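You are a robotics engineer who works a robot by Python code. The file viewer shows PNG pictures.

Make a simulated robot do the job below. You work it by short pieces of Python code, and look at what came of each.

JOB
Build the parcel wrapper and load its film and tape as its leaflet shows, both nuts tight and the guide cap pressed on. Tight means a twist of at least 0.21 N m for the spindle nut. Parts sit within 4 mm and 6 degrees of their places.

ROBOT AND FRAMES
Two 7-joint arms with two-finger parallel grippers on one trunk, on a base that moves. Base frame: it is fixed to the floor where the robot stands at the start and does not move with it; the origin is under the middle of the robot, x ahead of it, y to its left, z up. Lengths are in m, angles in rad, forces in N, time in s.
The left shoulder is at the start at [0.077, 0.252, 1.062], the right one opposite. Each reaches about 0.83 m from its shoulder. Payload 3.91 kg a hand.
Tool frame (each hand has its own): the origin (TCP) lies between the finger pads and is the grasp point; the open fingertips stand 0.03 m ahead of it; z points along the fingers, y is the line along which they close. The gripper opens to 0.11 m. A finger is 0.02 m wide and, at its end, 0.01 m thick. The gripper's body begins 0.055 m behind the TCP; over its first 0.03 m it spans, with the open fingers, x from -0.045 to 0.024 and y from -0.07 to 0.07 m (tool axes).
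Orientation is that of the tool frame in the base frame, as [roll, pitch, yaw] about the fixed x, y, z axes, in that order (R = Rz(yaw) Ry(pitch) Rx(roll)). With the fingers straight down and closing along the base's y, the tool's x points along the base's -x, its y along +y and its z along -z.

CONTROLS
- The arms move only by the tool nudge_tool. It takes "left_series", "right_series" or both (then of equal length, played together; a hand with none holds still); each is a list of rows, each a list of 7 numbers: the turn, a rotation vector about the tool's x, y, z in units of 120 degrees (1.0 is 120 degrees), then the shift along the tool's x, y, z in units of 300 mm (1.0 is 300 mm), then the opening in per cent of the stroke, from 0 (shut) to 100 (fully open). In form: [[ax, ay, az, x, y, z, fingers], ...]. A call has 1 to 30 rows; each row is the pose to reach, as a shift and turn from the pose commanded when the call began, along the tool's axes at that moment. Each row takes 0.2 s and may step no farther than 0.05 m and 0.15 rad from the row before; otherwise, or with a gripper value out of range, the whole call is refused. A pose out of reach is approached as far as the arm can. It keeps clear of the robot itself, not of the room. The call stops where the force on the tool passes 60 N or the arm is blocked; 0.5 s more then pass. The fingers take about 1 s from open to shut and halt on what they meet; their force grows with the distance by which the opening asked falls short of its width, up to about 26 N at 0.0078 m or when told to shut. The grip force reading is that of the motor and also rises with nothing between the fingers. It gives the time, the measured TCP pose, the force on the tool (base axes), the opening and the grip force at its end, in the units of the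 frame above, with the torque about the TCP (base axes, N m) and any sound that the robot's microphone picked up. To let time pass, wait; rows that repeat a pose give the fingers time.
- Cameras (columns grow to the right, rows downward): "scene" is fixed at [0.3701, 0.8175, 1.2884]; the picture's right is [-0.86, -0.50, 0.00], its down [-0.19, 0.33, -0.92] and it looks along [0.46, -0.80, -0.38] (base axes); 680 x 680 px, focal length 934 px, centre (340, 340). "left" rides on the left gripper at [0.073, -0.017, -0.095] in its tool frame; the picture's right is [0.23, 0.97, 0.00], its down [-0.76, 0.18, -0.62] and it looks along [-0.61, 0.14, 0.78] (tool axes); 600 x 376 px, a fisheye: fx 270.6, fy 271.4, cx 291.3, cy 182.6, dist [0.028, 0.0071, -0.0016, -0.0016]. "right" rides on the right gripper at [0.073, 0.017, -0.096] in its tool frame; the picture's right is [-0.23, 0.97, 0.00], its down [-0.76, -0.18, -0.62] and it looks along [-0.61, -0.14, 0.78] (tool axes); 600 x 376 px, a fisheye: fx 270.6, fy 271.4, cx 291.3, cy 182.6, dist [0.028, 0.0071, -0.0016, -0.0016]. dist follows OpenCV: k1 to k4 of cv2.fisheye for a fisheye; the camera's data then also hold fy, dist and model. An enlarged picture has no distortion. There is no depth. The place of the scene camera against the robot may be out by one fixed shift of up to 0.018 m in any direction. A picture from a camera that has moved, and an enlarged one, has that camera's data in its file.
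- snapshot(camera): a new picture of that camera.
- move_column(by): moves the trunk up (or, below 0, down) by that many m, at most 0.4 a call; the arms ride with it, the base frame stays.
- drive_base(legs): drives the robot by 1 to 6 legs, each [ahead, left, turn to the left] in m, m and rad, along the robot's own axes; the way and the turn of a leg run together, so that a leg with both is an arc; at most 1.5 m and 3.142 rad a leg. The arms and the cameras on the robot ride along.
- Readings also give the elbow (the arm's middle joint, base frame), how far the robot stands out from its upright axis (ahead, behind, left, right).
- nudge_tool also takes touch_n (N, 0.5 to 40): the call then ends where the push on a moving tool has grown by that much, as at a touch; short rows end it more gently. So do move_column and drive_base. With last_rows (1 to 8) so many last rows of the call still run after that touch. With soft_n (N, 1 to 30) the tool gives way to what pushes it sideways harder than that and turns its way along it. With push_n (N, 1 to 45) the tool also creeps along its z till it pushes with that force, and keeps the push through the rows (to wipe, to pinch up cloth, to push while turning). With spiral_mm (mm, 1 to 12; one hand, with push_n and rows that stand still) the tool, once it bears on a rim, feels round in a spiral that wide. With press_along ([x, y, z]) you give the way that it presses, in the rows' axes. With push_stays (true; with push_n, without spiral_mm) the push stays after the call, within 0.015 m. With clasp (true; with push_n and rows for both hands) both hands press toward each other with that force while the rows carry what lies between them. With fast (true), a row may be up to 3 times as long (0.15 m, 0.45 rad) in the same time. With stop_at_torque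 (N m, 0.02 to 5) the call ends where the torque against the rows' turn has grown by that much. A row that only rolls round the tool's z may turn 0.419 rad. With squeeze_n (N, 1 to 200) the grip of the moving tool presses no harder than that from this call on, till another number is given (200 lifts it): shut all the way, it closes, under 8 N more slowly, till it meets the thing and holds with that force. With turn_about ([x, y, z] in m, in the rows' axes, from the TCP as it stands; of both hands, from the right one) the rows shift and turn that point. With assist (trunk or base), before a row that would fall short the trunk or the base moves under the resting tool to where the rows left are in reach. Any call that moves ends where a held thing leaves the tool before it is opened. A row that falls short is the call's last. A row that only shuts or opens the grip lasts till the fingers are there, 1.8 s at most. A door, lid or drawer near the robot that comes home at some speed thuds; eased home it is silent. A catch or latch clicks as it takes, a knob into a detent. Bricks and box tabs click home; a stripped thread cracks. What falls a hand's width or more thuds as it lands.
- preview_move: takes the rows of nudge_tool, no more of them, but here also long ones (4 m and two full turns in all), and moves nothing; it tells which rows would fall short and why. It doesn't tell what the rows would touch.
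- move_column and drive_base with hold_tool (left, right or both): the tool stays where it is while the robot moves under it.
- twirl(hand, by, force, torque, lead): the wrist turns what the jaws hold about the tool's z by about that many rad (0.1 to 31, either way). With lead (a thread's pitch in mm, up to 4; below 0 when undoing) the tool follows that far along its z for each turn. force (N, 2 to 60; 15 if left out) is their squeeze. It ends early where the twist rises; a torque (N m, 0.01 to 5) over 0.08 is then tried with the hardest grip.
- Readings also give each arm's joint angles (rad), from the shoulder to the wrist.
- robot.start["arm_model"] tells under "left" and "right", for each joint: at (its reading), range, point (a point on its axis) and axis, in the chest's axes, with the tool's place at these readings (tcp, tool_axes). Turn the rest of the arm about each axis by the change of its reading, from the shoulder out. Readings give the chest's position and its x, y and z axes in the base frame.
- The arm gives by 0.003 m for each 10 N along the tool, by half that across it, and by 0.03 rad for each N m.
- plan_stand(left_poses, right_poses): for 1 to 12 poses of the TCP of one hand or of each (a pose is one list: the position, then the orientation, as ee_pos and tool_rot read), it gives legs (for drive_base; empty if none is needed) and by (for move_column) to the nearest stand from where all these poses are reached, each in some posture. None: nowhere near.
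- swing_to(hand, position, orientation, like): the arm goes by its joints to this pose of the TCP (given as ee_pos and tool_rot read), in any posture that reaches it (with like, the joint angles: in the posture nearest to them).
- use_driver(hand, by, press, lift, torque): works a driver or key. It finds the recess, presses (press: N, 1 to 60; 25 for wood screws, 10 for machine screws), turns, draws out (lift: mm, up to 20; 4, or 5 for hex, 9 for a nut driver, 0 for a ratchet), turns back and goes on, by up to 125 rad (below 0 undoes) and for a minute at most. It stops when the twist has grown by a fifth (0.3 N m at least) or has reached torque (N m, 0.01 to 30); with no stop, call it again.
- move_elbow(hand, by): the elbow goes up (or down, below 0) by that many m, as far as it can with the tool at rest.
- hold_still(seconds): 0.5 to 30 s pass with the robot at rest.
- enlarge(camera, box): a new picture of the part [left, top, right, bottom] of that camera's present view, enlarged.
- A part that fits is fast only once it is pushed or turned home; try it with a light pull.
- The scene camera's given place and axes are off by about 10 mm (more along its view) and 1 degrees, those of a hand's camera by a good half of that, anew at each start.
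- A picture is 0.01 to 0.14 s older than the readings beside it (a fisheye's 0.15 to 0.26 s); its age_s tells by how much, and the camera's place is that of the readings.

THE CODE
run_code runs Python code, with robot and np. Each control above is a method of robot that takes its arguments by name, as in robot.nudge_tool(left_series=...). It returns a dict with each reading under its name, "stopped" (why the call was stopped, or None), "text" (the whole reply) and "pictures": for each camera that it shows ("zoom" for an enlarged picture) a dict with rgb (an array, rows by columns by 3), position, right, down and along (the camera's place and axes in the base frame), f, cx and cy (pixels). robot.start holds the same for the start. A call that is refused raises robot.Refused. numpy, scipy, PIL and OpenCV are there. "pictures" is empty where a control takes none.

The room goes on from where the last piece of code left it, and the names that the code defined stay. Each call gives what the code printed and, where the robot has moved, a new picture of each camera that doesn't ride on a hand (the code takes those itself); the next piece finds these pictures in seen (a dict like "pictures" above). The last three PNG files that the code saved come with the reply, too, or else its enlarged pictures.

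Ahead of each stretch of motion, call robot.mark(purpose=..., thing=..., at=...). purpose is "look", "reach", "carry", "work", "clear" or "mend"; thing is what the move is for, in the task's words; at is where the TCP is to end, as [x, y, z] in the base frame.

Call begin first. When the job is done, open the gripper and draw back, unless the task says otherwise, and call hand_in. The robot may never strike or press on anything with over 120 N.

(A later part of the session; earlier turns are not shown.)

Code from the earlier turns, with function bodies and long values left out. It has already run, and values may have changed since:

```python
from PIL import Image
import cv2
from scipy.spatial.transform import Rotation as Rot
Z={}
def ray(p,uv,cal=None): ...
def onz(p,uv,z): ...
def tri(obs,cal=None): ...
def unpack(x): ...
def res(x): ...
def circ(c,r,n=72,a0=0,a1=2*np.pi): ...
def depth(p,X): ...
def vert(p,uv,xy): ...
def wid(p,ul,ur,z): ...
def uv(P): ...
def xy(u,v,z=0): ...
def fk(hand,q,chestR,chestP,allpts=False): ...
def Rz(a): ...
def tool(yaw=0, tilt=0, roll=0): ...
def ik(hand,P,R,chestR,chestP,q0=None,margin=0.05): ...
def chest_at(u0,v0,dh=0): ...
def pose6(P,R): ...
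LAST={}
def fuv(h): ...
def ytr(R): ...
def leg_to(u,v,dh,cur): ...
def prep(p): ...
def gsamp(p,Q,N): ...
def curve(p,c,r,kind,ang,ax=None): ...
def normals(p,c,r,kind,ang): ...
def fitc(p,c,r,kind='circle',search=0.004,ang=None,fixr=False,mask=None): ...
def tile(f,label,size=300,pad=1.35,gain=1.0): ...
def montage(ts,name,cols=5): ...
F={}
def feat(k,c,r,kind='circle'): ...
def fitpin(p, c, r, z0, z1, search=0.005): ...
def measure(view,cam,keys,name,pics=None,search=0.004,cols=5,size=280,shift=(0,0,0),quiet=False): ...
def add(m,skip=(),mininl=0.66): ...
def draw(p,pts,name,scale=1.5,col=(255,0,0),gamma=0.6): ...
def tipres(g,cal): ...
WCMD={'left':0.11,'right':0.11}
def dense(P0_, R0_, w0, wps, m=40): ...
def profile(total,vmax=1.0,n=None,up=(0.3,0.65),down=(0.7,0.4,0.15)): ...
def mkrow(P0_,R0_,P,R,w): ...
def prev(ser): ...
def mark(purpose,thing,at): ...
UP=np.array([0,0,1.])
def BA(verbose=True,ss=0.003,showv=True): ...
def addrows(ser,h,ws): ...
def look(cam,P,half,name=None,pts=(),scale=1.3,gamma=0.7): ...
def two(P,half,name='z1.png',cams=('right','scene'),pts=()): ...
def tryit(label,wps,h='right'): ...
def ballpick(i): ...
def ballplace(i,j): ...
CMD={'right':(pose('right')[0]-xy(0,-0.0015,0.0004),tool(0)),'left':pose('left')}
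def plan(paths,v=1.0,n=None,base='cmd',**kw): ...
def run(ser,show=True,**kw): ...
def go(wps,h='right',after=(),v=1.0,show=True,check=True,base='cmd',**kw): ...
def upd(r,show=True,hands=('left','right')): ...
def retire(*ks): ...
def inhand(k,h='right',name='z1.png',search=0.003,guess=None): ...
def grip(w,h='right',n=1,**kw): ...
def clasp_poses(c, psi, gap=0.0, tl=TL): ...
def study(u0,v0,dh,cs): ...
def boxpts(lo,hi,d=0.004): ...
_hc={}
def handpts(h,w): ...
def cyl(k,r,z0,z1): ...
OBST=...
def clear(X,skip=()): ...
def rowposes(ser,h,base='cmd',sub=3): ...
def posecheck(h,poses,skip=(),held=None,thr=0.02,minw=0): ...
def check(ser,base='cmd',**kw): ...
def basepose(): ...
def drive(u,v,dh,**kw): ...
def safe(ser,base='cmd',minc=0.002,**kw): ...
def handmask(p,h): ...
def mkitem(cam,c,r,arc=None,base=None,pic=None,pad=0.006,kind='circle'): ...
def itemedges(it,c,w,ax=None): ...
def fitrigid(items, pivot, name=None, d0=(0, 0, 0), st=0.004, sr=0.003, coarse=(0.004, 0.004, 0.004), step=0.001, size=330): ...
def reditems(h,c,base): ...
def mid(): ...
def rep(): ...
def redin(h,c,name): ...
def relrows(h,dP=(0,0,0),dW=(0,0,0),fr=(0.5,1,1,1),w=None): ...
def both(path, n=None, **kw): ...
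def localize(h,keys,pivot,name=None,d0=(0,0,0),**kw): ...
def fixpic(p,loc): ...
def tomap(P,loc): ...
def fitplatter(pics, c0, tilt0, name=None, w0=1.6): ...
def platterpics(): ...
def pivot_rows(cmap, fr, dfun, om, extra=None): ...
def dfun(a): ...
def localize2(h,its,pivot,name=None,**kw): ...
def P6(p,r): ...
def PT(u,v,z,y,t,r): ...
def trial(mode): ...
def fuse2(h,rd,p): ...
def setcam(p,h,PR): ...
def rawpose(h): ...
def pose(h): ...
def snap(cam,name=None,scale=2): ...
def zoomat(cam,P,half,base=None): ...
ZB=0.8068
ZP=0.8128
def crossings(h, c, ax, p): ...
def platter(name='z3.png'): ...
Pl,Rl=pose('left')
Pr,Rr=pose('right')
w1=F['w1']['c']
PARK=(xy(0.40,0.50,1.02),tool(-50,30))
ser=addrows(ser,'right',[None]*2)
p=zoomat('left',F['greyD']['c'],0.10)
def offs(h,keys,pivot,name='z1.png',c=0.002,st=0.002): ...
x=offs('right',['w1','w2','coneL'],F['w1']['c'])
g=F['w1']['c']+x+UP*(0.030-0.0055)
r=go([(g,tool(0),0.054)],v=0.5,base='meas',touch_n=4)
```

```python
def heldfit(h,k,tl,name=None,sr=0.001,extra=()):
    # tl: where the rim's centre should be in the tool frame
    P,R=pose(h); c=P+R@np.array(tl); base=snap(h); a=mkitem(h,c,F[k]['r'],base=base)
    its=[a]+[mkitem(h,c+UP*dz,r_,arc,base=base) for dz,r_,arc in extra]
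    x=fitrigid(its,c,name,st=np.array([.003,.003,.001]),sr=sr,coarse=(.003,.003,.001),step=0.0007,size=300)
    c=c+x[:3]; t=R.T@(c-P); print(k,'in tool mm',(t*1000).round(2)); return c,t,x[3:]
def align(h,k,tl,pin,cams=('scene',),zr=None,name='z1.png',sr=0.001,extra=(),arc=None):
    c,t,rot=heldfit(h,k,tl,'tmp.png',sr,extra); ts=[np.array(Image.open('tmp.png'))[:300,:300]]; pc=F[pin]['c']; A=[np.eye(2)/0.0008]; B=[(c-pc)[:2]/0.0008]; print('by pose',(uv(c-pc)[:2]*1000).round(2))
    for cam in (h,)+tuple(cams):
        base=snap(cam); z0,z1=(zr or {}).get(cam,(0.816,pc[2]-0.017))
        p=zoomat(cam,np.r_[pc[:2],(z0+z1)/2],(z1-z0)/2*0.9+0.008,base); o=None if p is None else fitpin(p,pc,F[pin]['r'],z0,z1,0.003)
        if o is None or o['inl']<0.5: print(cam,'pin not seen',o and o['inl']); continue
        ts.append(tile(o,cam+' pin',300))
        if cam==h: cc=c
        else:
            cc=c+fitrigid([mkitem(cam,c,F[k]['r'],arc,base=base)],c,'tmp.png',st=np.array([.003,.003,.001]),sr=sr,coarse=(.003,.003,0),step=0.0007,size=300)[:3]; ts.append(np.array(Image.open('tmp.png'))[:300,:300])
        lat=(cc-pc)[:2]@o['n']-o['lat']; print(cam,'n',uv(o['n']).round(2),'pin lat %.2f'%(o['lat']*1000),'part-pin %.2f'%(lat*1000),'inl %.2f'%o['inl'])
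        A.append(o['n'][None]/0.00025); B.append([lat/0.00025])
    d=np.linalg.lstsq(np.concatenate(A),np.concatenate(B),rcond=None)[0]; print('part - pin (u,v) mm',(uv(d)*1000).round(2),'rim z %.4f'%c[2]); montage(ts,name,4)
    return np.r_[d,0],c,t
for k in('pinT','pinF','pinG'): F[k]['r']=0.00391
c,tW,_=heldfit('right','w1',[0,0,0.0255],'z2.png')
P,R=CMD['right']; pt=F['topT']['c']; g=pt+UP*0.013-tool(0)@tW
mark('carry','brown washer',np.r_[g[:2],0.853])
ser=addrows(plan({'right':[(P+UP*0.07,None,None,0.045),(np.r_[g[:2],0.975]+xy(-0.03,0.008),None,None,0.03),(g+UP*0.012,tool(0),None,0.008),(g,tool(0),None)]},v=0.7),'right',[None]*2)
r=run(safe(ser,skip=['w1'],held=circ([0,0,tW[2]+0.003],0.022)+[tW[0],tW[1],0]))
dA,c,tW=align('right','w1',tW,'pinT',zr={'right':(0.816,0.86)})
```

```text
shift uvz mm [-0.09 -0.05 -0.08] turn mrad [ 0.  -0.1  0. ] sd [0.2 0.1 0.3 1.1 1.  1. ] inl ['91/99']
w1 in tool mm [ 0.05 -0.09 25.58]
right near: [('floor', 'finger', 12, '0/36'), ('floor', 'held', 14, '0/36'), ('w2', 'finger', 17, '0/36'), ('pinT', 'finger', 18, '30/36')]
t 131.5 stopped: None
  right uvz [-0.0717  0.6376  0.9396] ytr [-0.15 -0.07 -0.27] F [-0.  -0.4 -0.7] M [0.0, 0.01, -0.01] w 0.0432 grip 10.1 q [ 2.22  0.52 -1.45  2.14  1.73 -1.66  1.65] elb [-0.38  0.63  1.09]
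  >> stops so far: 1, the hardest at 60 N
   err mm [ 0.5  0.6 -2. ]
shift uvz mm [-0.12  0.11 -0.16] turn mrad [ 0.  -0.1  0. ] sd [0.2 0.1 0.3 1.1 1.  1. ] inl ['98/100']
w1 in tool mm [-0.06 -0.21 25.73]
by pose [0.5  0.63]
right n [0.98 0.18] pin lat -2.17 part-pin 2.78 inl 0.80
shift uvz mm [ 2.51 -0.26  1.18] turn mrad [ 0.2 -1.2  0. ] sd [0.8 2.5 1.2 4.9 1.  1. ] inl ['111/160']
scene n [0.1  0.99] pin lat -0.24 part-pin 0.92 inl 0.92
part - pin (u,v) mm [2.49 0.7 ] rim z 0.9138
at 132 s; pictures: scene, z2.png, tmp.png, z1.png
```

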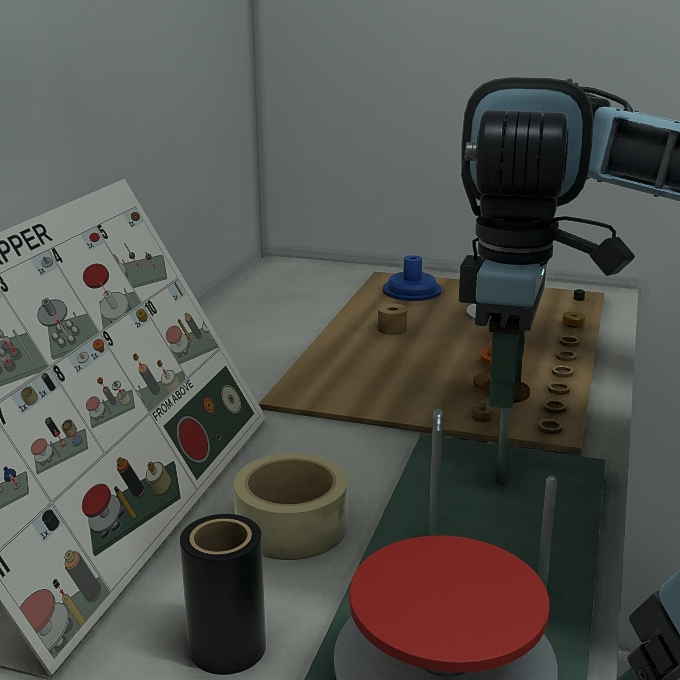

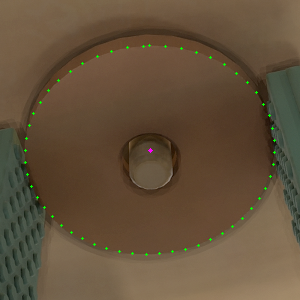

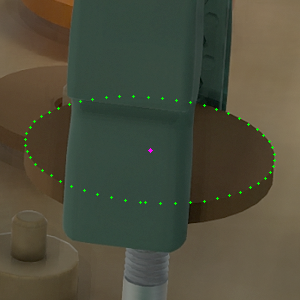

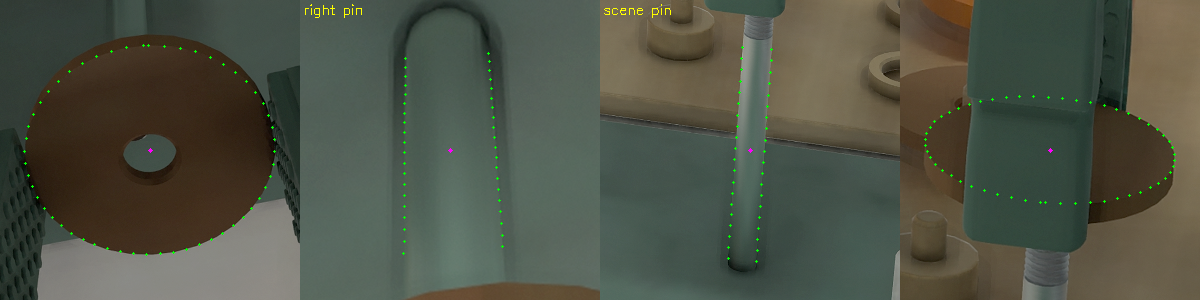

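```python
m=measure('R21','right',['pinT','pinF','pinG','w2','coneL','red'],'z1.png',search=0.004,cols=7,size=250)
for k in('pinT','pinF','pinG'):
    if k in m:
        o=m[k]; print(k,'n',uv(o['n']).round(2),[(round(vert(o['p'],q,F[k]['c'])[2],3),round((vert(o['p'],q,F[k]['c'])-F[k]['c'])[:2]@o['n']*1000,2)) for q in o['ax']])
P,R=pose('right'); print(uv(rawpose('right')[0]),uv(P),uv(CMD['right'][0]),ytr(rawpose('right')[1]),ytr(R),ytr(CMD['right'][1]))
p=zoomat('right',c,0.012); draw(p,list(circ(F['topT']['c'],0.0029,24))+list(circ(F['topT']['c']-UP*0.001,0.0039,24)),'z2.png',1.3,gamma=0.5)
```

```text
pinT d(mm) [-1.9 -0.3] r 3.76 inl 0.50 cov 1.00 ppmm 6.3
pinF d(mm) [-1.   0.9] r 3.94 inl 0.85 cov 1.00 ppmm 3.2
pinG d(mm) [ 0.  -0.1] r 4.01 inl 0.73 cov 1.00 ppmm 2.8
w2 d(mm) [0.1 0.3] r 21.89 inl 0.93 cov 1.00 ppmm 6.6
coneL d(mm) [0.1 0.4] r 12.95 inl 0.95 cov 1.00 ppmm 5.0
pinT n [0.98 0.18] [(np.float64(0.83), np.float64(-2.15)), (np.float64(0.887), np.float64(-1.79))]
pinF n [ 0.73 -0.68] [(np.float64(0.838), np.float64(-1.35)), (np.float64(0.923), np.float64(-1.31))]
pinG n [ 0.15 -0.99] [(np.float64(0.834), np.float64(0.1)), (np.float64(0.905), np.float64(0.1))]
[-0.0716  0.6378  0.9395] [-0.0717  0.6376  0.9396] [-0.0722  0.637   0.9415] [-0.1521 -0.1146 -0.2631] [-0.1506 -0.0665 -0.2697] [ 0. -0.  0.]
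at 132 s; pictures: z1.png, z2.png
```

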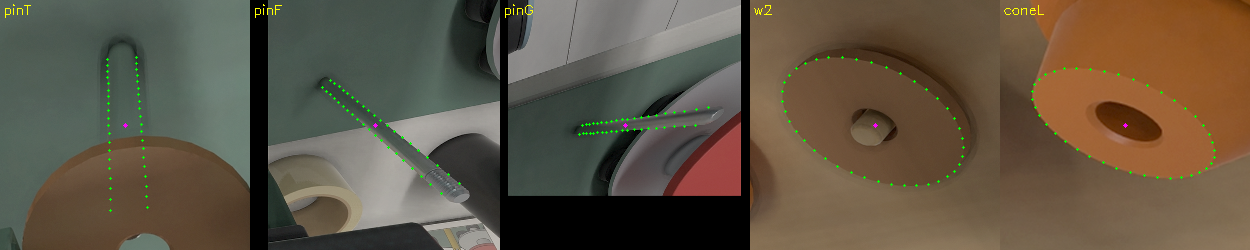

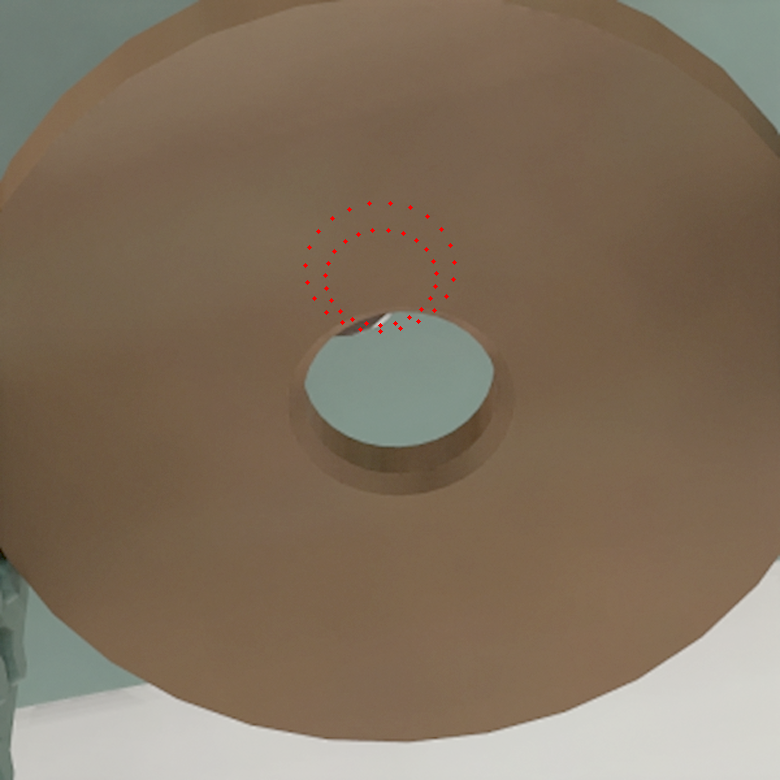

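```python
p0=Z['s_plate1']; p1=robot.enlarge(camera='scene',box=[400,380,620,600])['pictures']['zoom']; p1['cam']='scene'
a=measure('S0','scene',['topF','pinF','pinT'],'z1.png',pics={k:p0 for k in F},search=0.002); b=measure('S21','scene',['topF','pinF','pinT'],'z2.png',pics={k:p1 for k in F},search=0.003)
print('plate corner then/now'); 
g0=cv2.cvtColor(np.asarray(p0['rgb']).astype(np.uint8),cv2.COLOR_RGB2GRAY).astype(np.float32); g1=cv2.cvtColor(np.asarray(p1['rgb']).astype(np.uint8),cv2.COLOR_RGB2GRAY).astype(np.float32)
for nm,(x,y),z in(('corner R',(630,256),ZP),('corner L',(66,176),ZP),('board corner',(555,215),ZB)):
    T=g0[y-14:y+15,x-14:x+15]; M=cv2.matchTemplate(g1[y-24:y+25,x-24:x+25],T,cv2.TM_CCOEFF_NORMED); M=cv2.resize(M,None,fx=5,fy=5,interpolation=cv2.INTER_CUBIC); j,i=np.unravel_index(M.argmax(),M.shape); dx,dy=(i-2)/5-10,(j-2)/5-10
    print(nm,dx,dy,(uv(onz(p1,(x+dx,y+dy),z)-onz(p0,(x,y),z))*1000).round(1))
```

```text
topF d(mm) [-0.1  0. ] r 2.90 inl 0.86 cov 1.00 ppmm 3.9
pinF d(mm) [0. 0.] r 3.93 inl 0.95 cov 1.00 ppmm 3.8
pinT d(mm) [0. 0.] r 3.96 inl 0.97 cov 1.00 ppmm 3.3
topF d(mm) [-2.4 -0. ] r 2.90 inl 0.93 cov 1.00 ppmm 3.9
pinF d(mm) [-0.1 -0.4] r 3.93 inl 0.78 cov 1.00 ppmm 3.8
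pinT d(mm) [-0.  -0.2] r 3.96 inl 0.85 cov 1.00 ppmm 3.3
plate corner then/now
corner R -0.1999999999999993 -3.4000000000000004 [-2.2  0.2  0. ]
corner L -1.0 2.4000000000000004 [ 1.8 -0.   0. ]
board corner 3.5999999999999996 0.0 [-0.3 -1.2  0. ]
at 132 s; pictures: z1.png, z2.png
```

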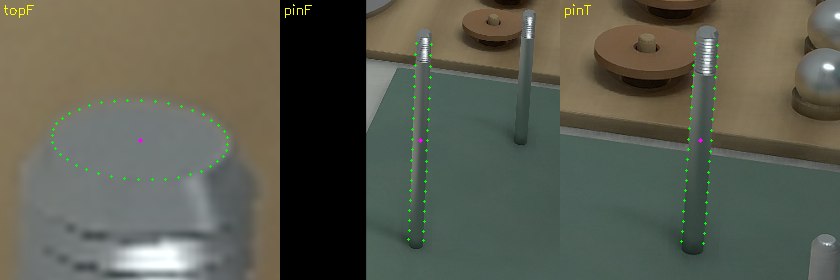

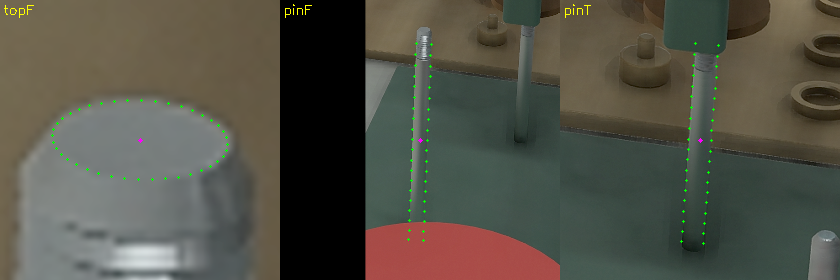

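```python
for k in('pinT','topT','pinF','topF','pinG','topG','pinC','topC'): F[k]['c']=F[k]['c']+xy(-0.0022,0)
F['topG']['c'][:2]=F['pinG']['c'][:2]
for k in('pinT','pinF','pinG'): OBST[k]=(F[k]['c'][:2].copy(),)+OBST[k][1:]
def thread(h,dxy,dz,first=0.006,rot=None,step=0.006,touch=4,**kw):
    # shift sideways within the first few mm, then go straight down
    P,R=CMD[h]; n=max(3,int(np.ceil(abs(dz)/step))); zs=[-0.0005,-first*0.5,-first]+list(np.linspace(-first,dz,n)[1:]); rows=[]
    for i,z in enumerate(zs):
        a=min(1,(i+1)/2); rows.append(mkrow(P,R,P+np.array(dxy)*a+UP*z,R if rot is None else Rot.from_rotvec(np.array(rot)*a).as_matrix()@R,WCMD[h]))
    return run({h+'_series':rows},touch_n=touch,**kw)
P,R=pose('right')
r=thread('right',-dA,0.8535-P[2],first=0.004,rot=R@np.array([0.004,0,0]))
two(np.r_[F['topT']['c'][:2],0.85],0.055,'z1.png')
```

```text
t 136.0 stopped: stopped in row 17 (right hand): the force on the tool changed by as much as was asked; the commanded pose now lies on the row's line, as far along as the tool got
  right uvz [-0.0748  0.6366  0.8618] ytr [-0.15 -0.06 -0.25] F [ 0.3 -0.1 -0.1] M [0.01, 0.0, 0.0] w 0.0432 grip 10.4 q [ 2.1   0.53 -1.57  2.17  1.54 -1.57  1.65] elb [-0.39  0.63  1.05]
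  >> stops so far: 1, the hardest at 60 N | stopped in row 17 (right hand): the force on the tool changed by as much as was asked; the commanded pose now lies on the row's line, as far along as the tool got
at 136 s; pictures: scene, z1.png
```

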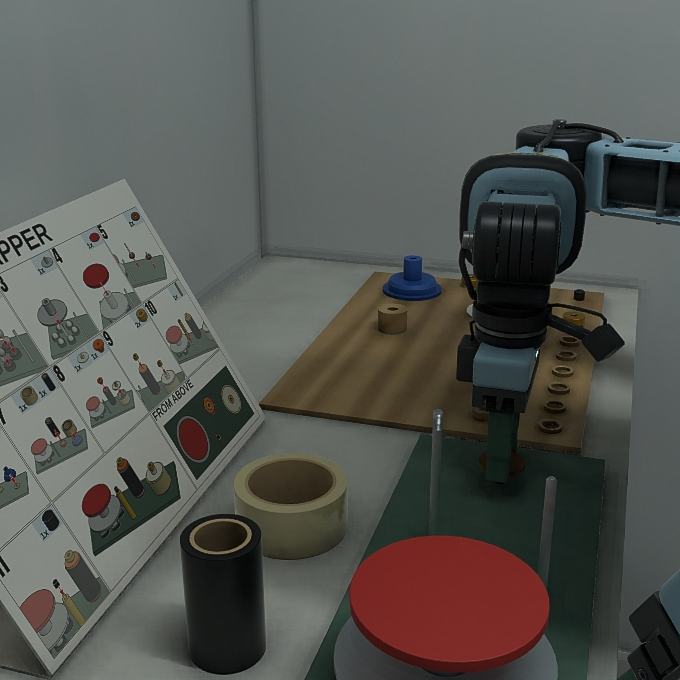

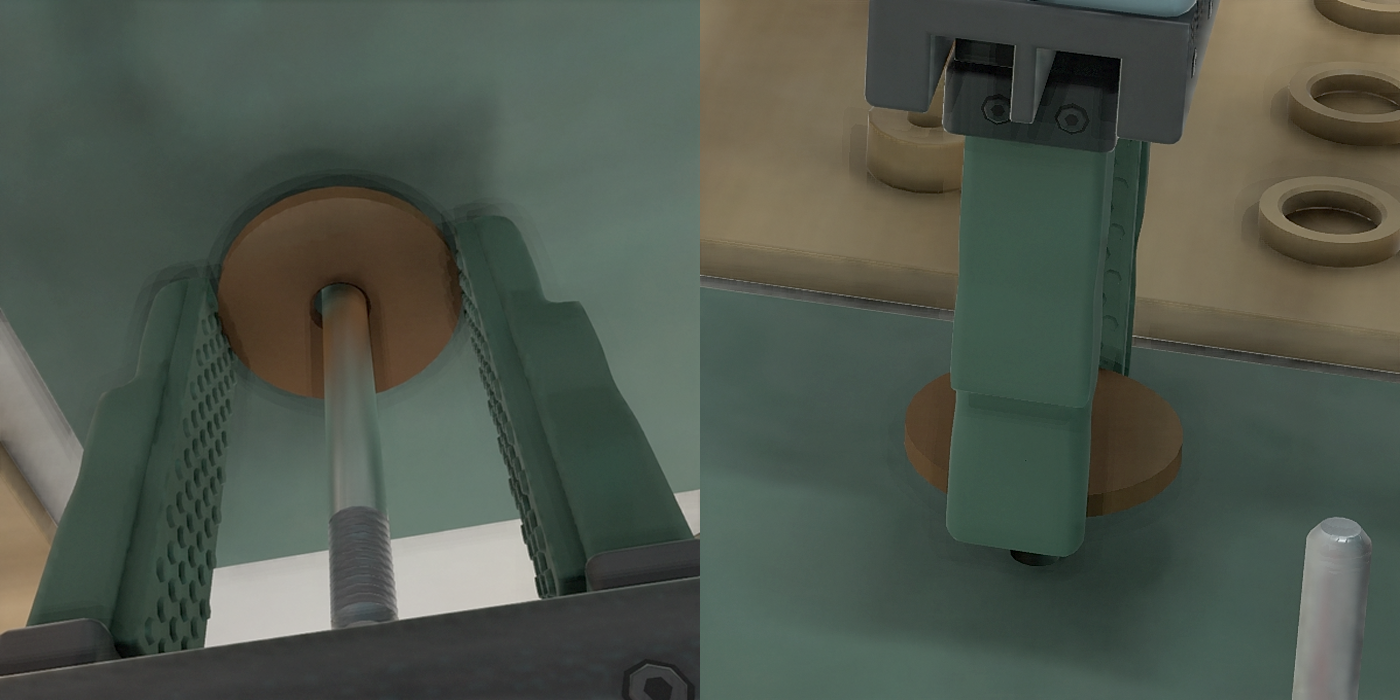

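```python
mark('clear','brown washer',pose('right')[0]+UP*0.1)
grip(0.056,n=2)
_hp=handpts; _hc.clear()
def handpts(h,w):
    key=(h,round(w,3),'v2')
    if key not in _hc:
        D=dict(_hp(h,w)); D['body']=np.r_[D['body'],boxpts([-.023,-.068,-.055],[.023,.068,-.040])]; _hc[key]=D
    return _hc[key]
OBST.pop('w1'); OBST['ped1']=(F['w1']['c'][:2].copy(),0.012,ZB,0.826); OBST['wT']=(F['topT']['c'][:2].copy(),0.022,ZP,0.816)
R_,P_=np.array(LAST['chest axes']).T,np.array(LAST['chest position'])
GP=np.array([0.003,0,0.024])
for yaw in(25,35,45):
  for tl in(43,):
    Rt=tool(yaw,tl); print('--- yaw',yaw,'tilt',tl)
    for nm,c,w,sk in(('w2',F['w2']['c']-UP*.0015,0.058,['w2']),('coneL',F['coneL']['c']-UP*.021,0.066,['coneL']),('filmlow',np.r_[F['topF']['c'][:2],0.8245],0.066,[]),('filmhigh',np.r_[F['topF']['c'][:2],0.96],0.044,[])):
        P=c-Rt@GP; print(nm,end=' '); posecheck('right',[(P,Rt,w)],skip=sk,thr=0.02)
        q,e,er,pts=ik('right',P,Rt,R_,P_,LAST['right_joint angles']); print('     ik',round(e,3),round(er,3),q.round(2),uv(pts[3]).round(2))
two(np.r_[F['topT']['c'][:2],0.825],0.04,'z1.png')
```

```text
t 136.8 stopped: None
  right uvz [-0.0748  0.6367  0.8618] ytr [-0.15 -0.06 -0.25] F [-1.1  0.1  0. ] M [-0.01, -0.02, 0.05] w 0.0562 grip 0.0 q [ 2.1   0.53 -1.57  2.17  1.54 -1.57  1.65] elb [-0.38  0.63  1.05]
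  >> stops so far: 1, the hardest at 60 N
   err mm [-0.   0.1  0. ]
--- yaw 25 tilt 43
w2 right near: [('coneL', 'finger', -2, '0/0'), ('floor', 'finger', 4, '0/0'), ('coneL', 'body', 13, '0/0'), ('ped1', 'finger', 17, '0/0')]
     ik 0.01 0.036 [ 0.97  1.58 -0.76  2.46  0.85 -0.7   0.72] [-0.58  0.35  1.05]
coneL right near: [('coneU', 'finger', -2, '0/0'), ('floor', 'finger', 4, '0/0'), ('w2', 'finger', 8, '0/0'), ('coneU', 'body', 13, '0/0')]
     ik 0.0 0.0 [ 1.94  1.77 -1.71  2.38  1.1  -0.59  0.36] [-0.57  0.29  1.06]
filmlow right near: [('floor', 'finger', 3, '0/0'), ('pinG', 'body', 7, '0/0'), ('pinF', 'body', 12, '0/0')]
     ik 0.0 0.0 [ 2.08  0.25 -1.8   2.26  0.62 -1.48  1.69] [-0.29  0.66  1.03]
filmhigh right near: [('pinF', 'finger', 19, '0/0')]
     ik 0.0 0.0 [ 2.33  0.27 -1.52  2.28  1.03 -1.54  1.6 ] [-0.3   0.65  1.13]
--- yaw 35 tilt 43
w2 right near: [('coneL', 'finger', -2, '0/0'), ('floor', 'finger', 4, '0/0'), ('coneL', 'body', 13, '0/0')]
     ik 0.0 0.0 [ 1.95  1.62 -1.72  2.45  1.02 -0.63  0.42] [-0.58  0.34  1.05]
coneL right near: [('coneU', 'finger', -1, '0/0'), ('floor', 'finger', 4, '0/0'), ('w2', 'finger', 12, '0/0'), ('coneU', 'body', 13, '0/0')]
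     ik 0.0 0.0 [ 2.02  1.77 -1.76  2.3   1.45 -0.58 -0.1 ] [-0.57  0.29  1.06]
filmlow right near: [('floor', 'finger', 3, '0/0'), ('pinT', 'body', 7, '0/0'), ('pinF', 'body', 12, '0/0'), ('pinG', 'body', 17, '0/0')]
     ik 0.0 0.0 [ 2.05  0.34 -1.78  2.28  0.6  -1.34  1.5 ] [-0.32  0.65  1.03]
filmhigh right near: [('pinF', 'finger', 19, '0/0')]
     ik 0.0 0.0 [ 2.3   0.35 -1.5   2.3   1.03 -1.41  1.41] [-0.33  0.65  1.12]
--- yaw 45 tilt 43
w2 right near: [('coneL', 'finger', 1, '0/0'), ('floor', 'finger', 4, '0/0'), ('coneL', 'body', 13, '0/0')]
     ik 0.0 0.0 [ 1.97  1.62 -1.72  2.37  1.36 -0.59 -0.02] [-0.58  0.34  1.05]
coneL right near: [('coneU', 'finger', 2, '0/0'), ('floor', 'finger', 4, '0/0'), ('coneU', 'body', 13, '0/0'), ('w2', 'finger', 19, '0/0')]
     ik 0.0 0.0 [ 2.13  1.75 -1.85  2.21  1.74 -0.65 -0.51] [-0.57  0.3   1.05]
filmlow right near: [('floor', 'finger', 3, '0/0'), ('pinF', 'body', 12, '0/0'), ('pinT', 'body', 15, '0/0')]
     ik 0.0 0.0 [ 2.03  0.42 -1.75  2.28  0.63 -1.18  1.29] [-0.35  0.64  1.02]
filmhigh right near: [('pinF', 'finger', 19, '0/0')]
     ik 0.0 0.0 [ 2.27  0.43 -1.48  2.3   1.07 -1.27  1.19] [-0.35  0.64  1.1 ]
at 137 s; pictures: scene, z1.png
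```

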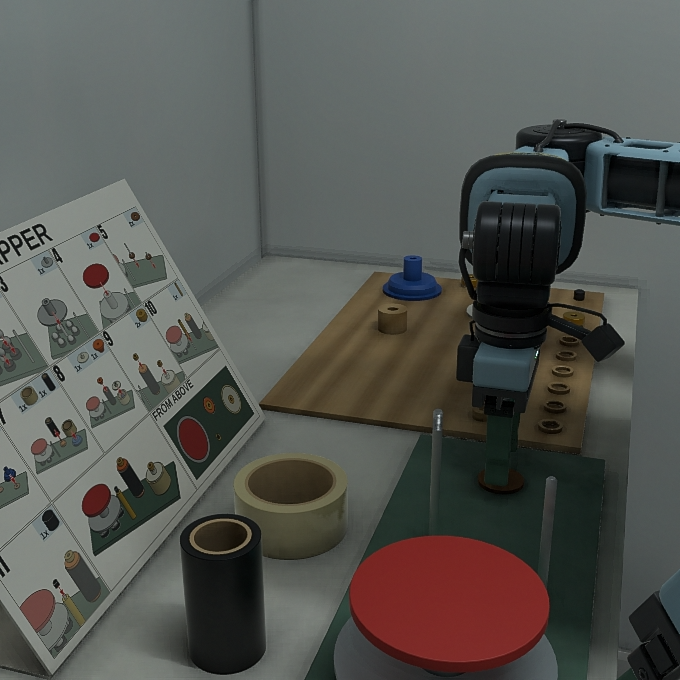

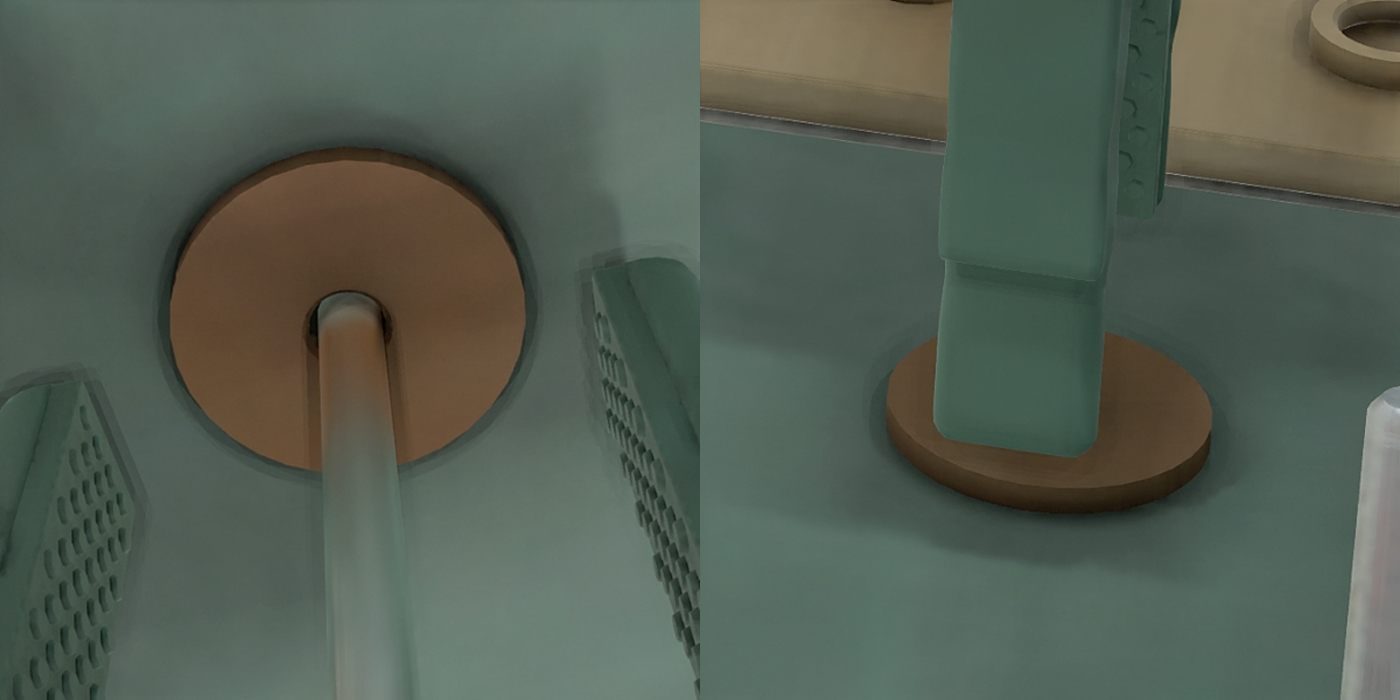

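```python
OBST['coneL']=(F['coneL']['c'][:2].copy(),0.026,ZB,0.8235); OBST['coneL2']=(F['coneL']['c'][:2].copy(),0.0185,ZB,0.841)
OBST['coneU']=(F['coneU']['c'][:2].copy(),0.026,0.835,0.841); OBST['coneU2']=(F['coneU']['c'][:2].copy(),0.0185,ZB,0.835)
for yaw in(50,58,65):
    Rt=tool(yaw,43); print('--- yaw',yaw)
    for nm,c,w,sk in(('w2',F['w2']['c']-UP*.002,0.056,['w2']),('coneL',F['coneL']['c']-UP*.021,0.064,['coneL','coneL2','w2'])):
        P=c-Rt@GP; print(nm,end=' '); posecheck('right',[(P+UP*z,Rt,w) for z in(0,.01,.02,.03,.04)],skip=sk,thr=0.025)
        q,e,er,pts=ik('right',P,Rt,R_,P_,LAST['right_joint angles']); print('     ik',round(e,3),round(er,3),q.round(2),uv(pts[3]).round(2))
```

```text
--- yaw 50
w2 right near: [('floor', 'finger', 3, '0/4'), ('coneL2', 'finger', 6, '0/4'), ('coneL2', 'body', 11, '0/4'), ('coneL', 'finger', 13, '0/4')]
     ik 0.0 0.0 [ 1.98  1.61 -1.72  2.32  1.52 -0.6  -0.23] [-0.58  0.34  1.05]
coneL right near: [('floor', 'finger', 4, '0/4'), ('coneU', 'finger', 4, '0/4'), ('coneU', 'body', 12, '0/4'), ('coneU2', 'finger', 14, '0/4'), ('coneU2', 'body', 18, '0/4')]
     ik 0.0 0.0 [ 2.17  1.74 -1.87  2.17  1.86 -0.7  -0.67] [-0.58  0.3   1.05]
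--- yaw 58
w2 right near: [('floor', 'finger', 3, '0/4'), ('coneL2', 'finger', 11, '0/4'), ('coneL2', 'body', 11, '0/4'), ('coneL', 'finger', 17, '0/4')]
     ik 0.0 0.0 [ 1.99  1.59 -1.72  2.26  1.75 -0.65 -0.53] [-0.58  0.35  1.05]
coneL right near: [('floor', 'finger', 4, '0/4'), ('coneU', 'finger', 9, '0/4'), ('coneU', 'body', 12, '0/4'), ('coneU2', 'body', 18, '0/4'), ('coneU2', 'finger', 18, '0/4'), ('nutA', 'cam', 24, '0/4')]
     ik 0.0 0.0 [ 2.17  1.7  -1.87  2.1   2.01 -0.78 -0.9 ] [-0.58  0.31  1.05]
--- yaw 65
w2 right near: [('floor', 'finger', 3, '0/4'), ('coneL2', 'body', 11, '0/4'), ('coneL2', 'finger', 14, '0/4'), ('coneL', 'finger', 20, '0/4')]
     ik 0.0 0.0 [ 1.97  1.56 -1.68  2.19  1.9  -0.72 -0.75] [-0.57  0.36  1.05]
coneL right near: [('floor', 'finger', 4, '0/4'), ('coneU', 'body', 12, '0/4'), ('coneU', 'finger', 12, '0/4'), ('nutA', 'cam', 17, '0/4'), ('coneU2', 'body', 18, '0/4'), ('coneU2', 'finger', 22, '0/4')]
     ik 0.0 0.0 [ 2.14  1.66 -1.83  2.03  2.11 -0.86 -1.07] [-0.58  0.33  1.05]
at 137 s; pictures: none, as the robot has not moved
```

```python
GP=np.array([0.0045,0,0.0245]); Rt=tool(58,43); gw=F['w2']['c']-UP*.002-Rt@GP; P,R=CMD['right']
mark('reach','brown washer',gw)
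ser=addrows(plan({'right':[(np.r_[P[:2],0.975],None,None,0.02),(xy(-0.21,0.655,0.965),tool(38,28),0.06,0.06),(gw+UP*0.07,Rt,0.06,0.03),(gw+UP*0.028,Rt,0.06)]}),'right',[None]*3)
r=run(safe(ser,minc=-0.004,thr=0.02))
R22=snap('right','z2.png',1.6)
x=offs('right',['w2','coneL','wT'] if 'wT' in F else ['w2'],F['w2']['c'])
```

```text
right near: [('pinT', 'body', -1, '0/54'), ('w2', 'finger', 16, '45/54'), ('wT', 'finger', 17, '0/54'), ('floor', 'finger', 19, '0/54')]
t 140.4 stopped: None
  right uvz [-0.2969  0.6684  0.8686] ytr [58.14 43.01  0.21] F [-0.5 -0.1  0.1] M [-0.01, 0.01, 0.01] w 0.0604 grip 0.1 q [ 1.74  1.6  -1.39  2.27  1.78 -0.71 -0.51] elb [-0.57  0.35  1.06]
  >> stops so far: 1, the hardest at 60 N
   err mm [ 0.9 -1.1  0.7]
shift uvz mm [ 1.35 -0.59  1.22] turn mrad [-0.  0. -0.] sd [0.2 0.3 0.2 1.4 1.4 1.5] inl ['158/160']
at 140 s; pictures: scene, z2.png, z1.png
```

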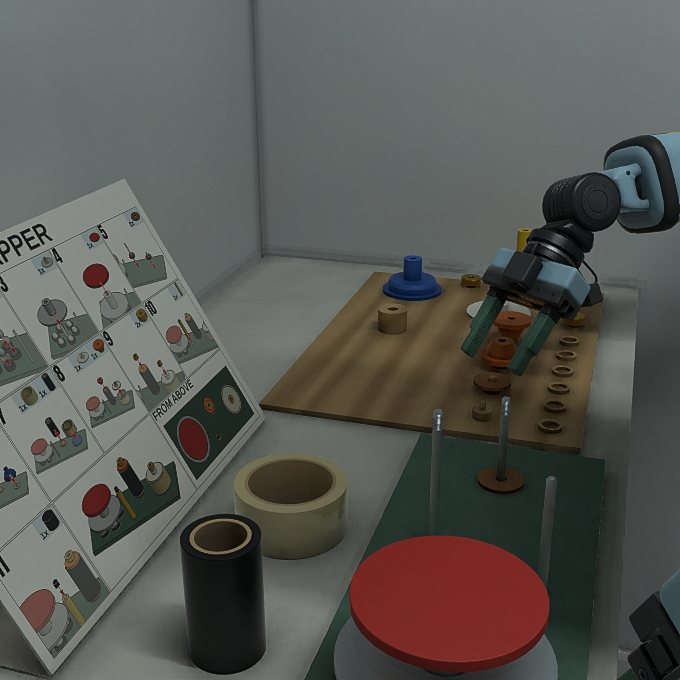

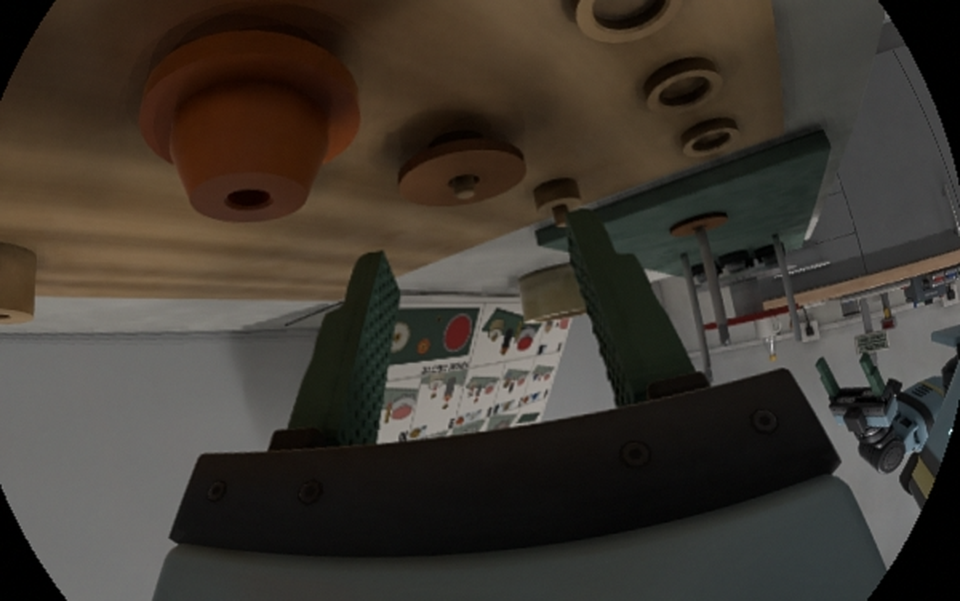

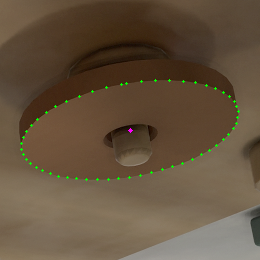

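```python
p=zoomat('right',np.r_[F['topC']['c'][:2],0.85],0.095); im=draw(p,[],None,1.6,gamma=0.5); Image.fromarray(im).rotate(180).save('z3.png')
x=offs('right',['w2','coneL'],F['w2']['c'])
g=gw+x
r=go([(g,Rt,0.054)],v=0.5,base='meas',touch_n=4)
if r['stopped'] is None:
    grip(0.040,n=2); two(F['w2']['c'],0.04,'z2.png')
    c,tW,_=heldfit('right','w2',GP+Rt.T@UP*0.002,'z1.png',sr=0.02)
```

```text
shift uvz mm [ 1.27 -0.63  1.25] turn mrad [ 0.2  0.7 -0. ] sd [0.1 0.1 0.1 0.8 1.4 1.4] inl ['157/160', '155/160']
t 142.0 stopped: None
  right uvz [-0.2973  0.6702  0.841 ] ytr [58.12 43.04  0.11] F [-0.2  0.5  0.4] M [-0.03, 0.0, -0.05] w 0.0539 grip 0.0 q [ 1.69  1.58 -1.42  2.25  1.74 -0.64 -0.53] elb [-0.57  0.35  1.06]
  >> stops so far: 1, the hardest at 60 N
   err mm [0.2 0.3 0.4]
t 142.8 stopped: None
  right uvz [-0.2965  0.67    0.8408] ytr [58.2  43.06  0.19] F [-0.1 -0.5  0.4] M [0.0, 0.02, -0.01] w 0.0434 grip 10.2 q [ 1.69  1.58 -1.42  2.25  1.75 -0.64 -0.53] elb [-0.58  0.35  1.06]
  >> stops so far: 1, the hardest at 60 N
   err mm [0.9 0.1 0.2]
shift uvz mm [-0.27  0.01 -0.38] turn mrad [-13.   -7.3  -0. ] sd [ 0.9  2.   0.5  5.7  4.5 20. ] inl ['84/92']
w2 in tool mm [ 3.56 -0.15 23.16]
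at 143 s; pictures: scene, z3.png, z2.png, z1.png
```

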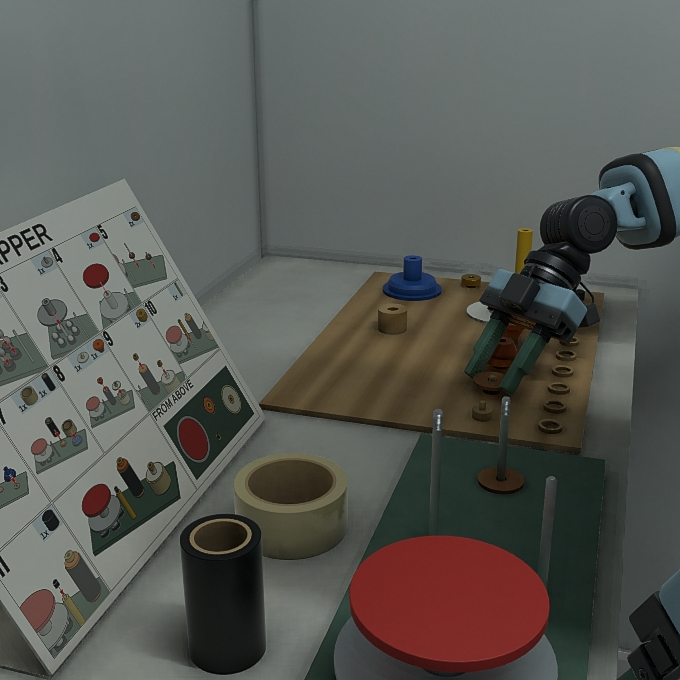

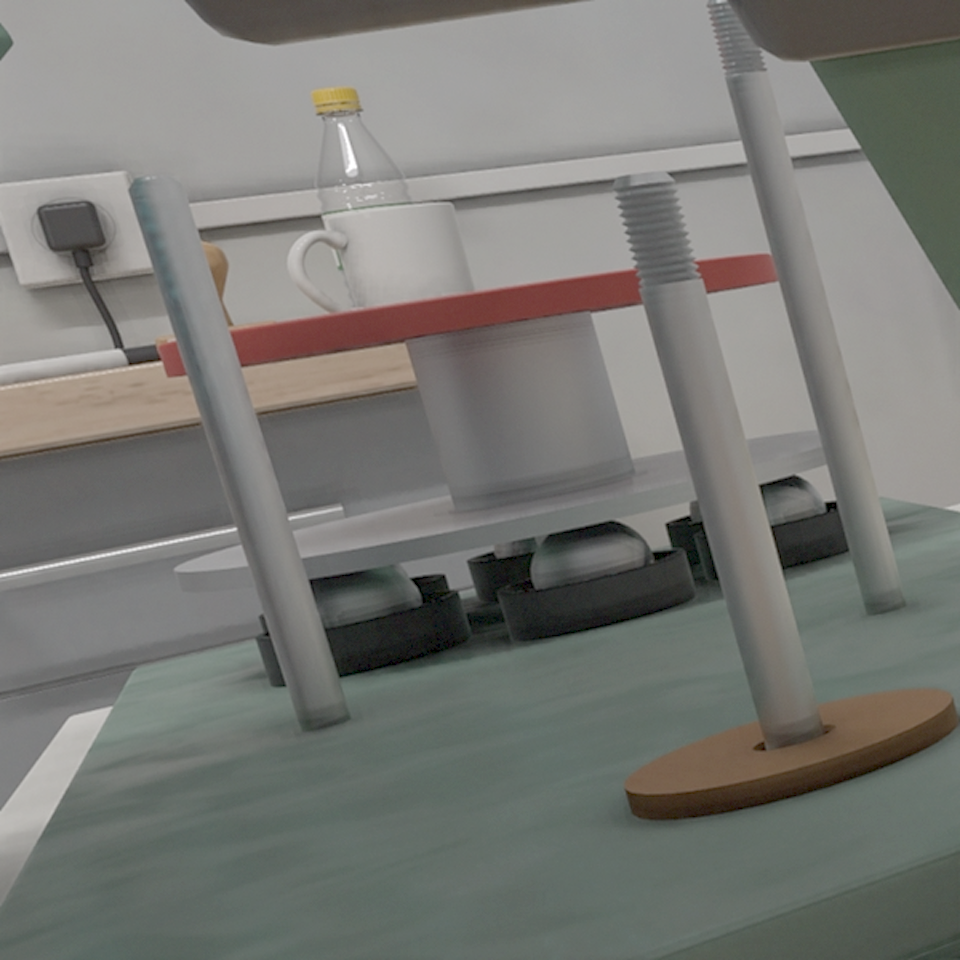

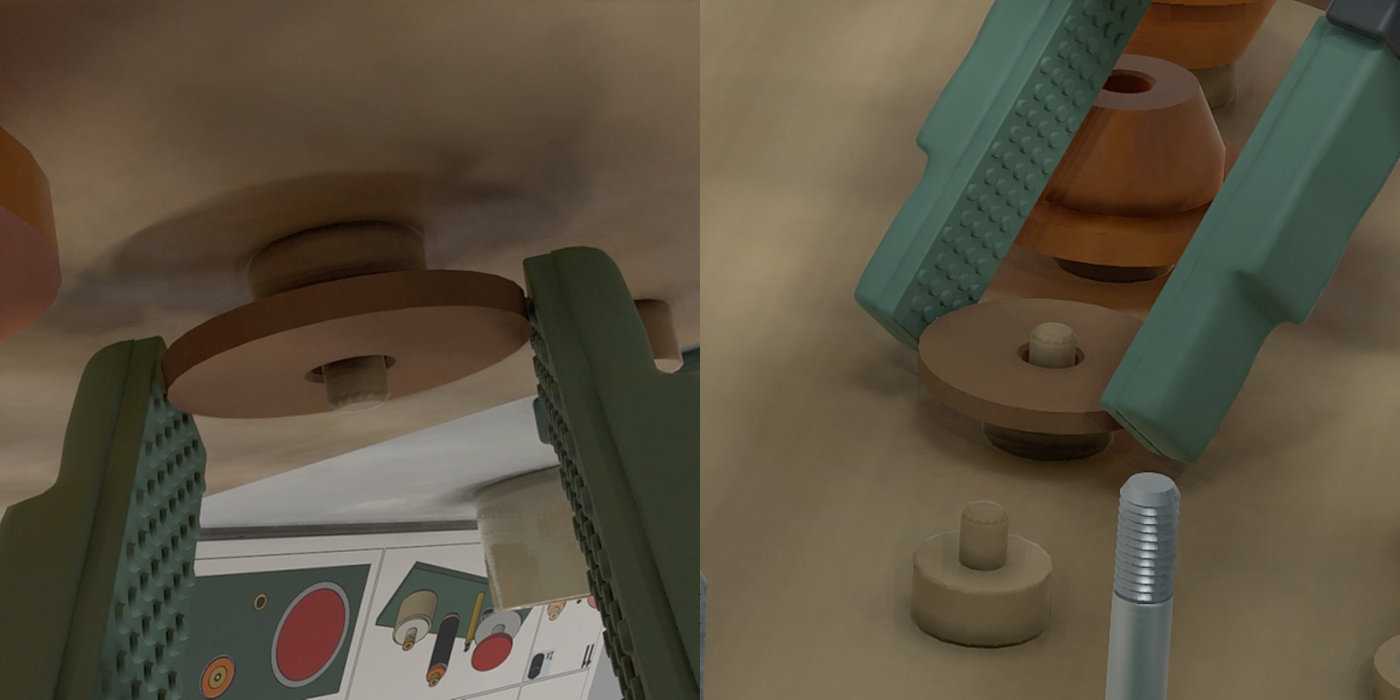

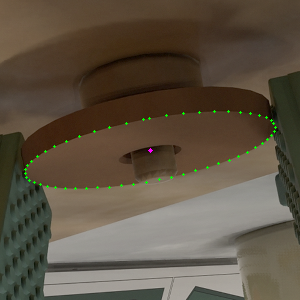

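```python
OBST.pop('w2'); OBST['ped2']=(F['w2']['c'][:2].copy(),0.012,ZB,0.826)
P,R=CMD['right']; Rf=tool(43,43); pf=F['topF']['c']; g=pf+UP*0.017-Rf@tW
mark('carry','brown washer',g-UP*0.135)
held=(circ([0,0,-0.004],0.022)@Rt)+tW
ser=addrows(plan({'right':[(P+UP*0.10,None,None,0.07),(g+xy(-0.10,-0.005,0.025),Rf,None,0.07),(g+UP*0.02,Rf,None,0.014),(g,Rf,None)]},v=0.8),'right',[None]*3)
r=run(safe(ser,held=held))
posecheck('right',[(g-UP*z,Rf,0.056) for z in np.linspace(0,0.135,28)],thr=0.02)
dA,c,tW=align('right','w2',tW,'pinF',zr={'right':(0.875,0.928),'scene':(0.86,0.928)},sr=0.02)
```

```text
right near: [('floor', 'finger', 5, '0/54'), ('ped2', 'finger', 8, '0/54'), ('ped2', 'held', 10, '0/54'), ('floor', 'held', 10, '0/54'), ('coneL2', 'finger', 13, '0/54'), ('coneL2', 'body', 13, '0/54'), ('pinF', 'finger', 18, '45/54'), ('coneL', 'finger', 19, '0/54')]
t 146.5 stopped: None
  right uvz [0.0426 0.6663 0.9812] ytr [43.42 43.07  0.18] F [-0.1  0.6 -0.2] M [0.03, -0.03, -0.01] w 0.0434 grip 10.4 q [ 2.16  0.4  -1.4   2.3   1.03 -1.39  1.18] elb [-0.34  0.65  1.08]
  >> stops so far: 1, the hardest at 60 N
   err mm [ 1.3 -0.9 -0.1]
right near: [('floor', 'finger', 5, '27/27'), ('pinF', 'body', 11, '23/27'), ('pinT', 'body', 14, '27/27')]
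shift uvz mm [-0.    0.03 -0.06] turn mrad [ -9.5 -11.   -0. ] sd [ 1.2  1.6  0.5  4.9  4.5 20. ] inl ['92/92']
w2 in tool mm [ 3.59 -0.18 23.22]
by pose [ 1.31 -0.87]
right n [ 0.8 -0.6] pin lat 0.41 part-pin 1.16 inl 0.83
shift uvz mm [ 0.35 -0.73 -0.07] turn mrad [-10.1 -11.1  -0. ] sd [ 0.7  1.6  0.8  3.5  6.3 20. ] inl ['100/160']
scene n [0.18 0.98] pin lat -0.03 part-pin -1.23 inl 0.98
part - pin (u,v) mm [ 0.58 -1.28] rim z 0.9617
at 147 s; pictures: scene, tmp.png, z1.png
```

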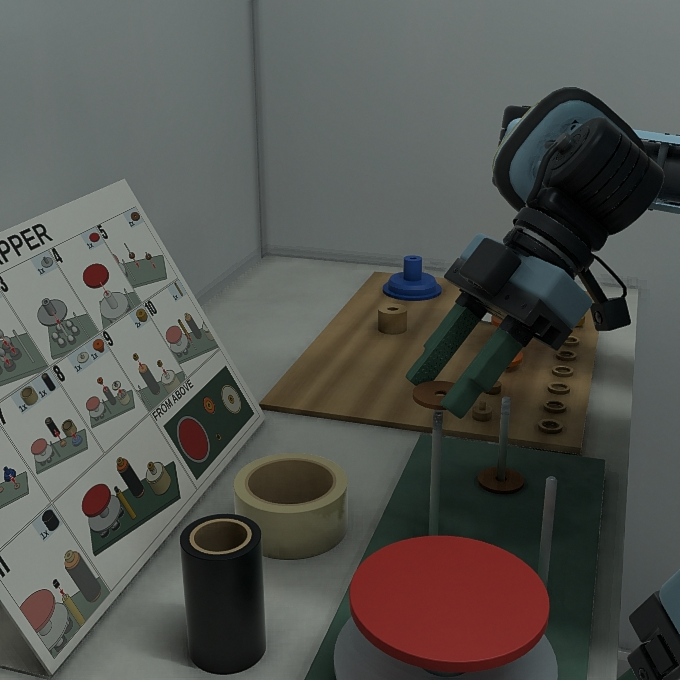

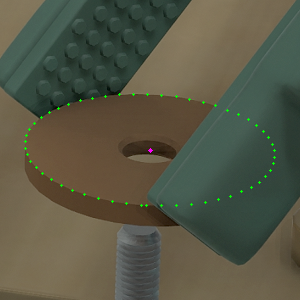

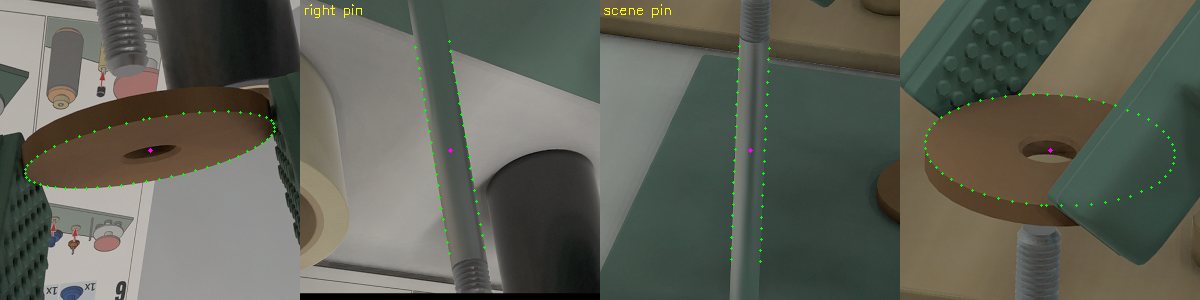

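```python
r=thread('right',-dA,-0.133,first=0.006,step=0.007)
two(np.r_[F['topF']['c'][:2],0.86],0.09,'z1.png')
print('washer top z',(pose('right')[0]+pose('right')[1]@tW)[2])
```

```text
t 149.6 stopped: stopped in row 10 (right hand): the force on the tool changed by as much as was asked; the commanded pose now lies on the row's line, as far along as the tool got
  right uvz [0.0427 0.6682 0.9366] ytr [43.37 43.1   0.14] F [ 0.3 -0.1 -0.4] M [-0.01, 0.02, 0.02] w 0.0434 grip 10.1 q [ 2.09  0.41 -1.48  2.31  0.89 -1.35  1.2 ] elb [-0.35  0.64  1.05]
  >> stops so far: 1, the hardest at 60 N | stopped in row 10 (right hand): the force on the tool changed by as much as was asked; the commanded pose now lies on the row's line, as far along as the tool got
washer top z 0.9172301716951818
at 150 s; pictures: scene, z1.png
```

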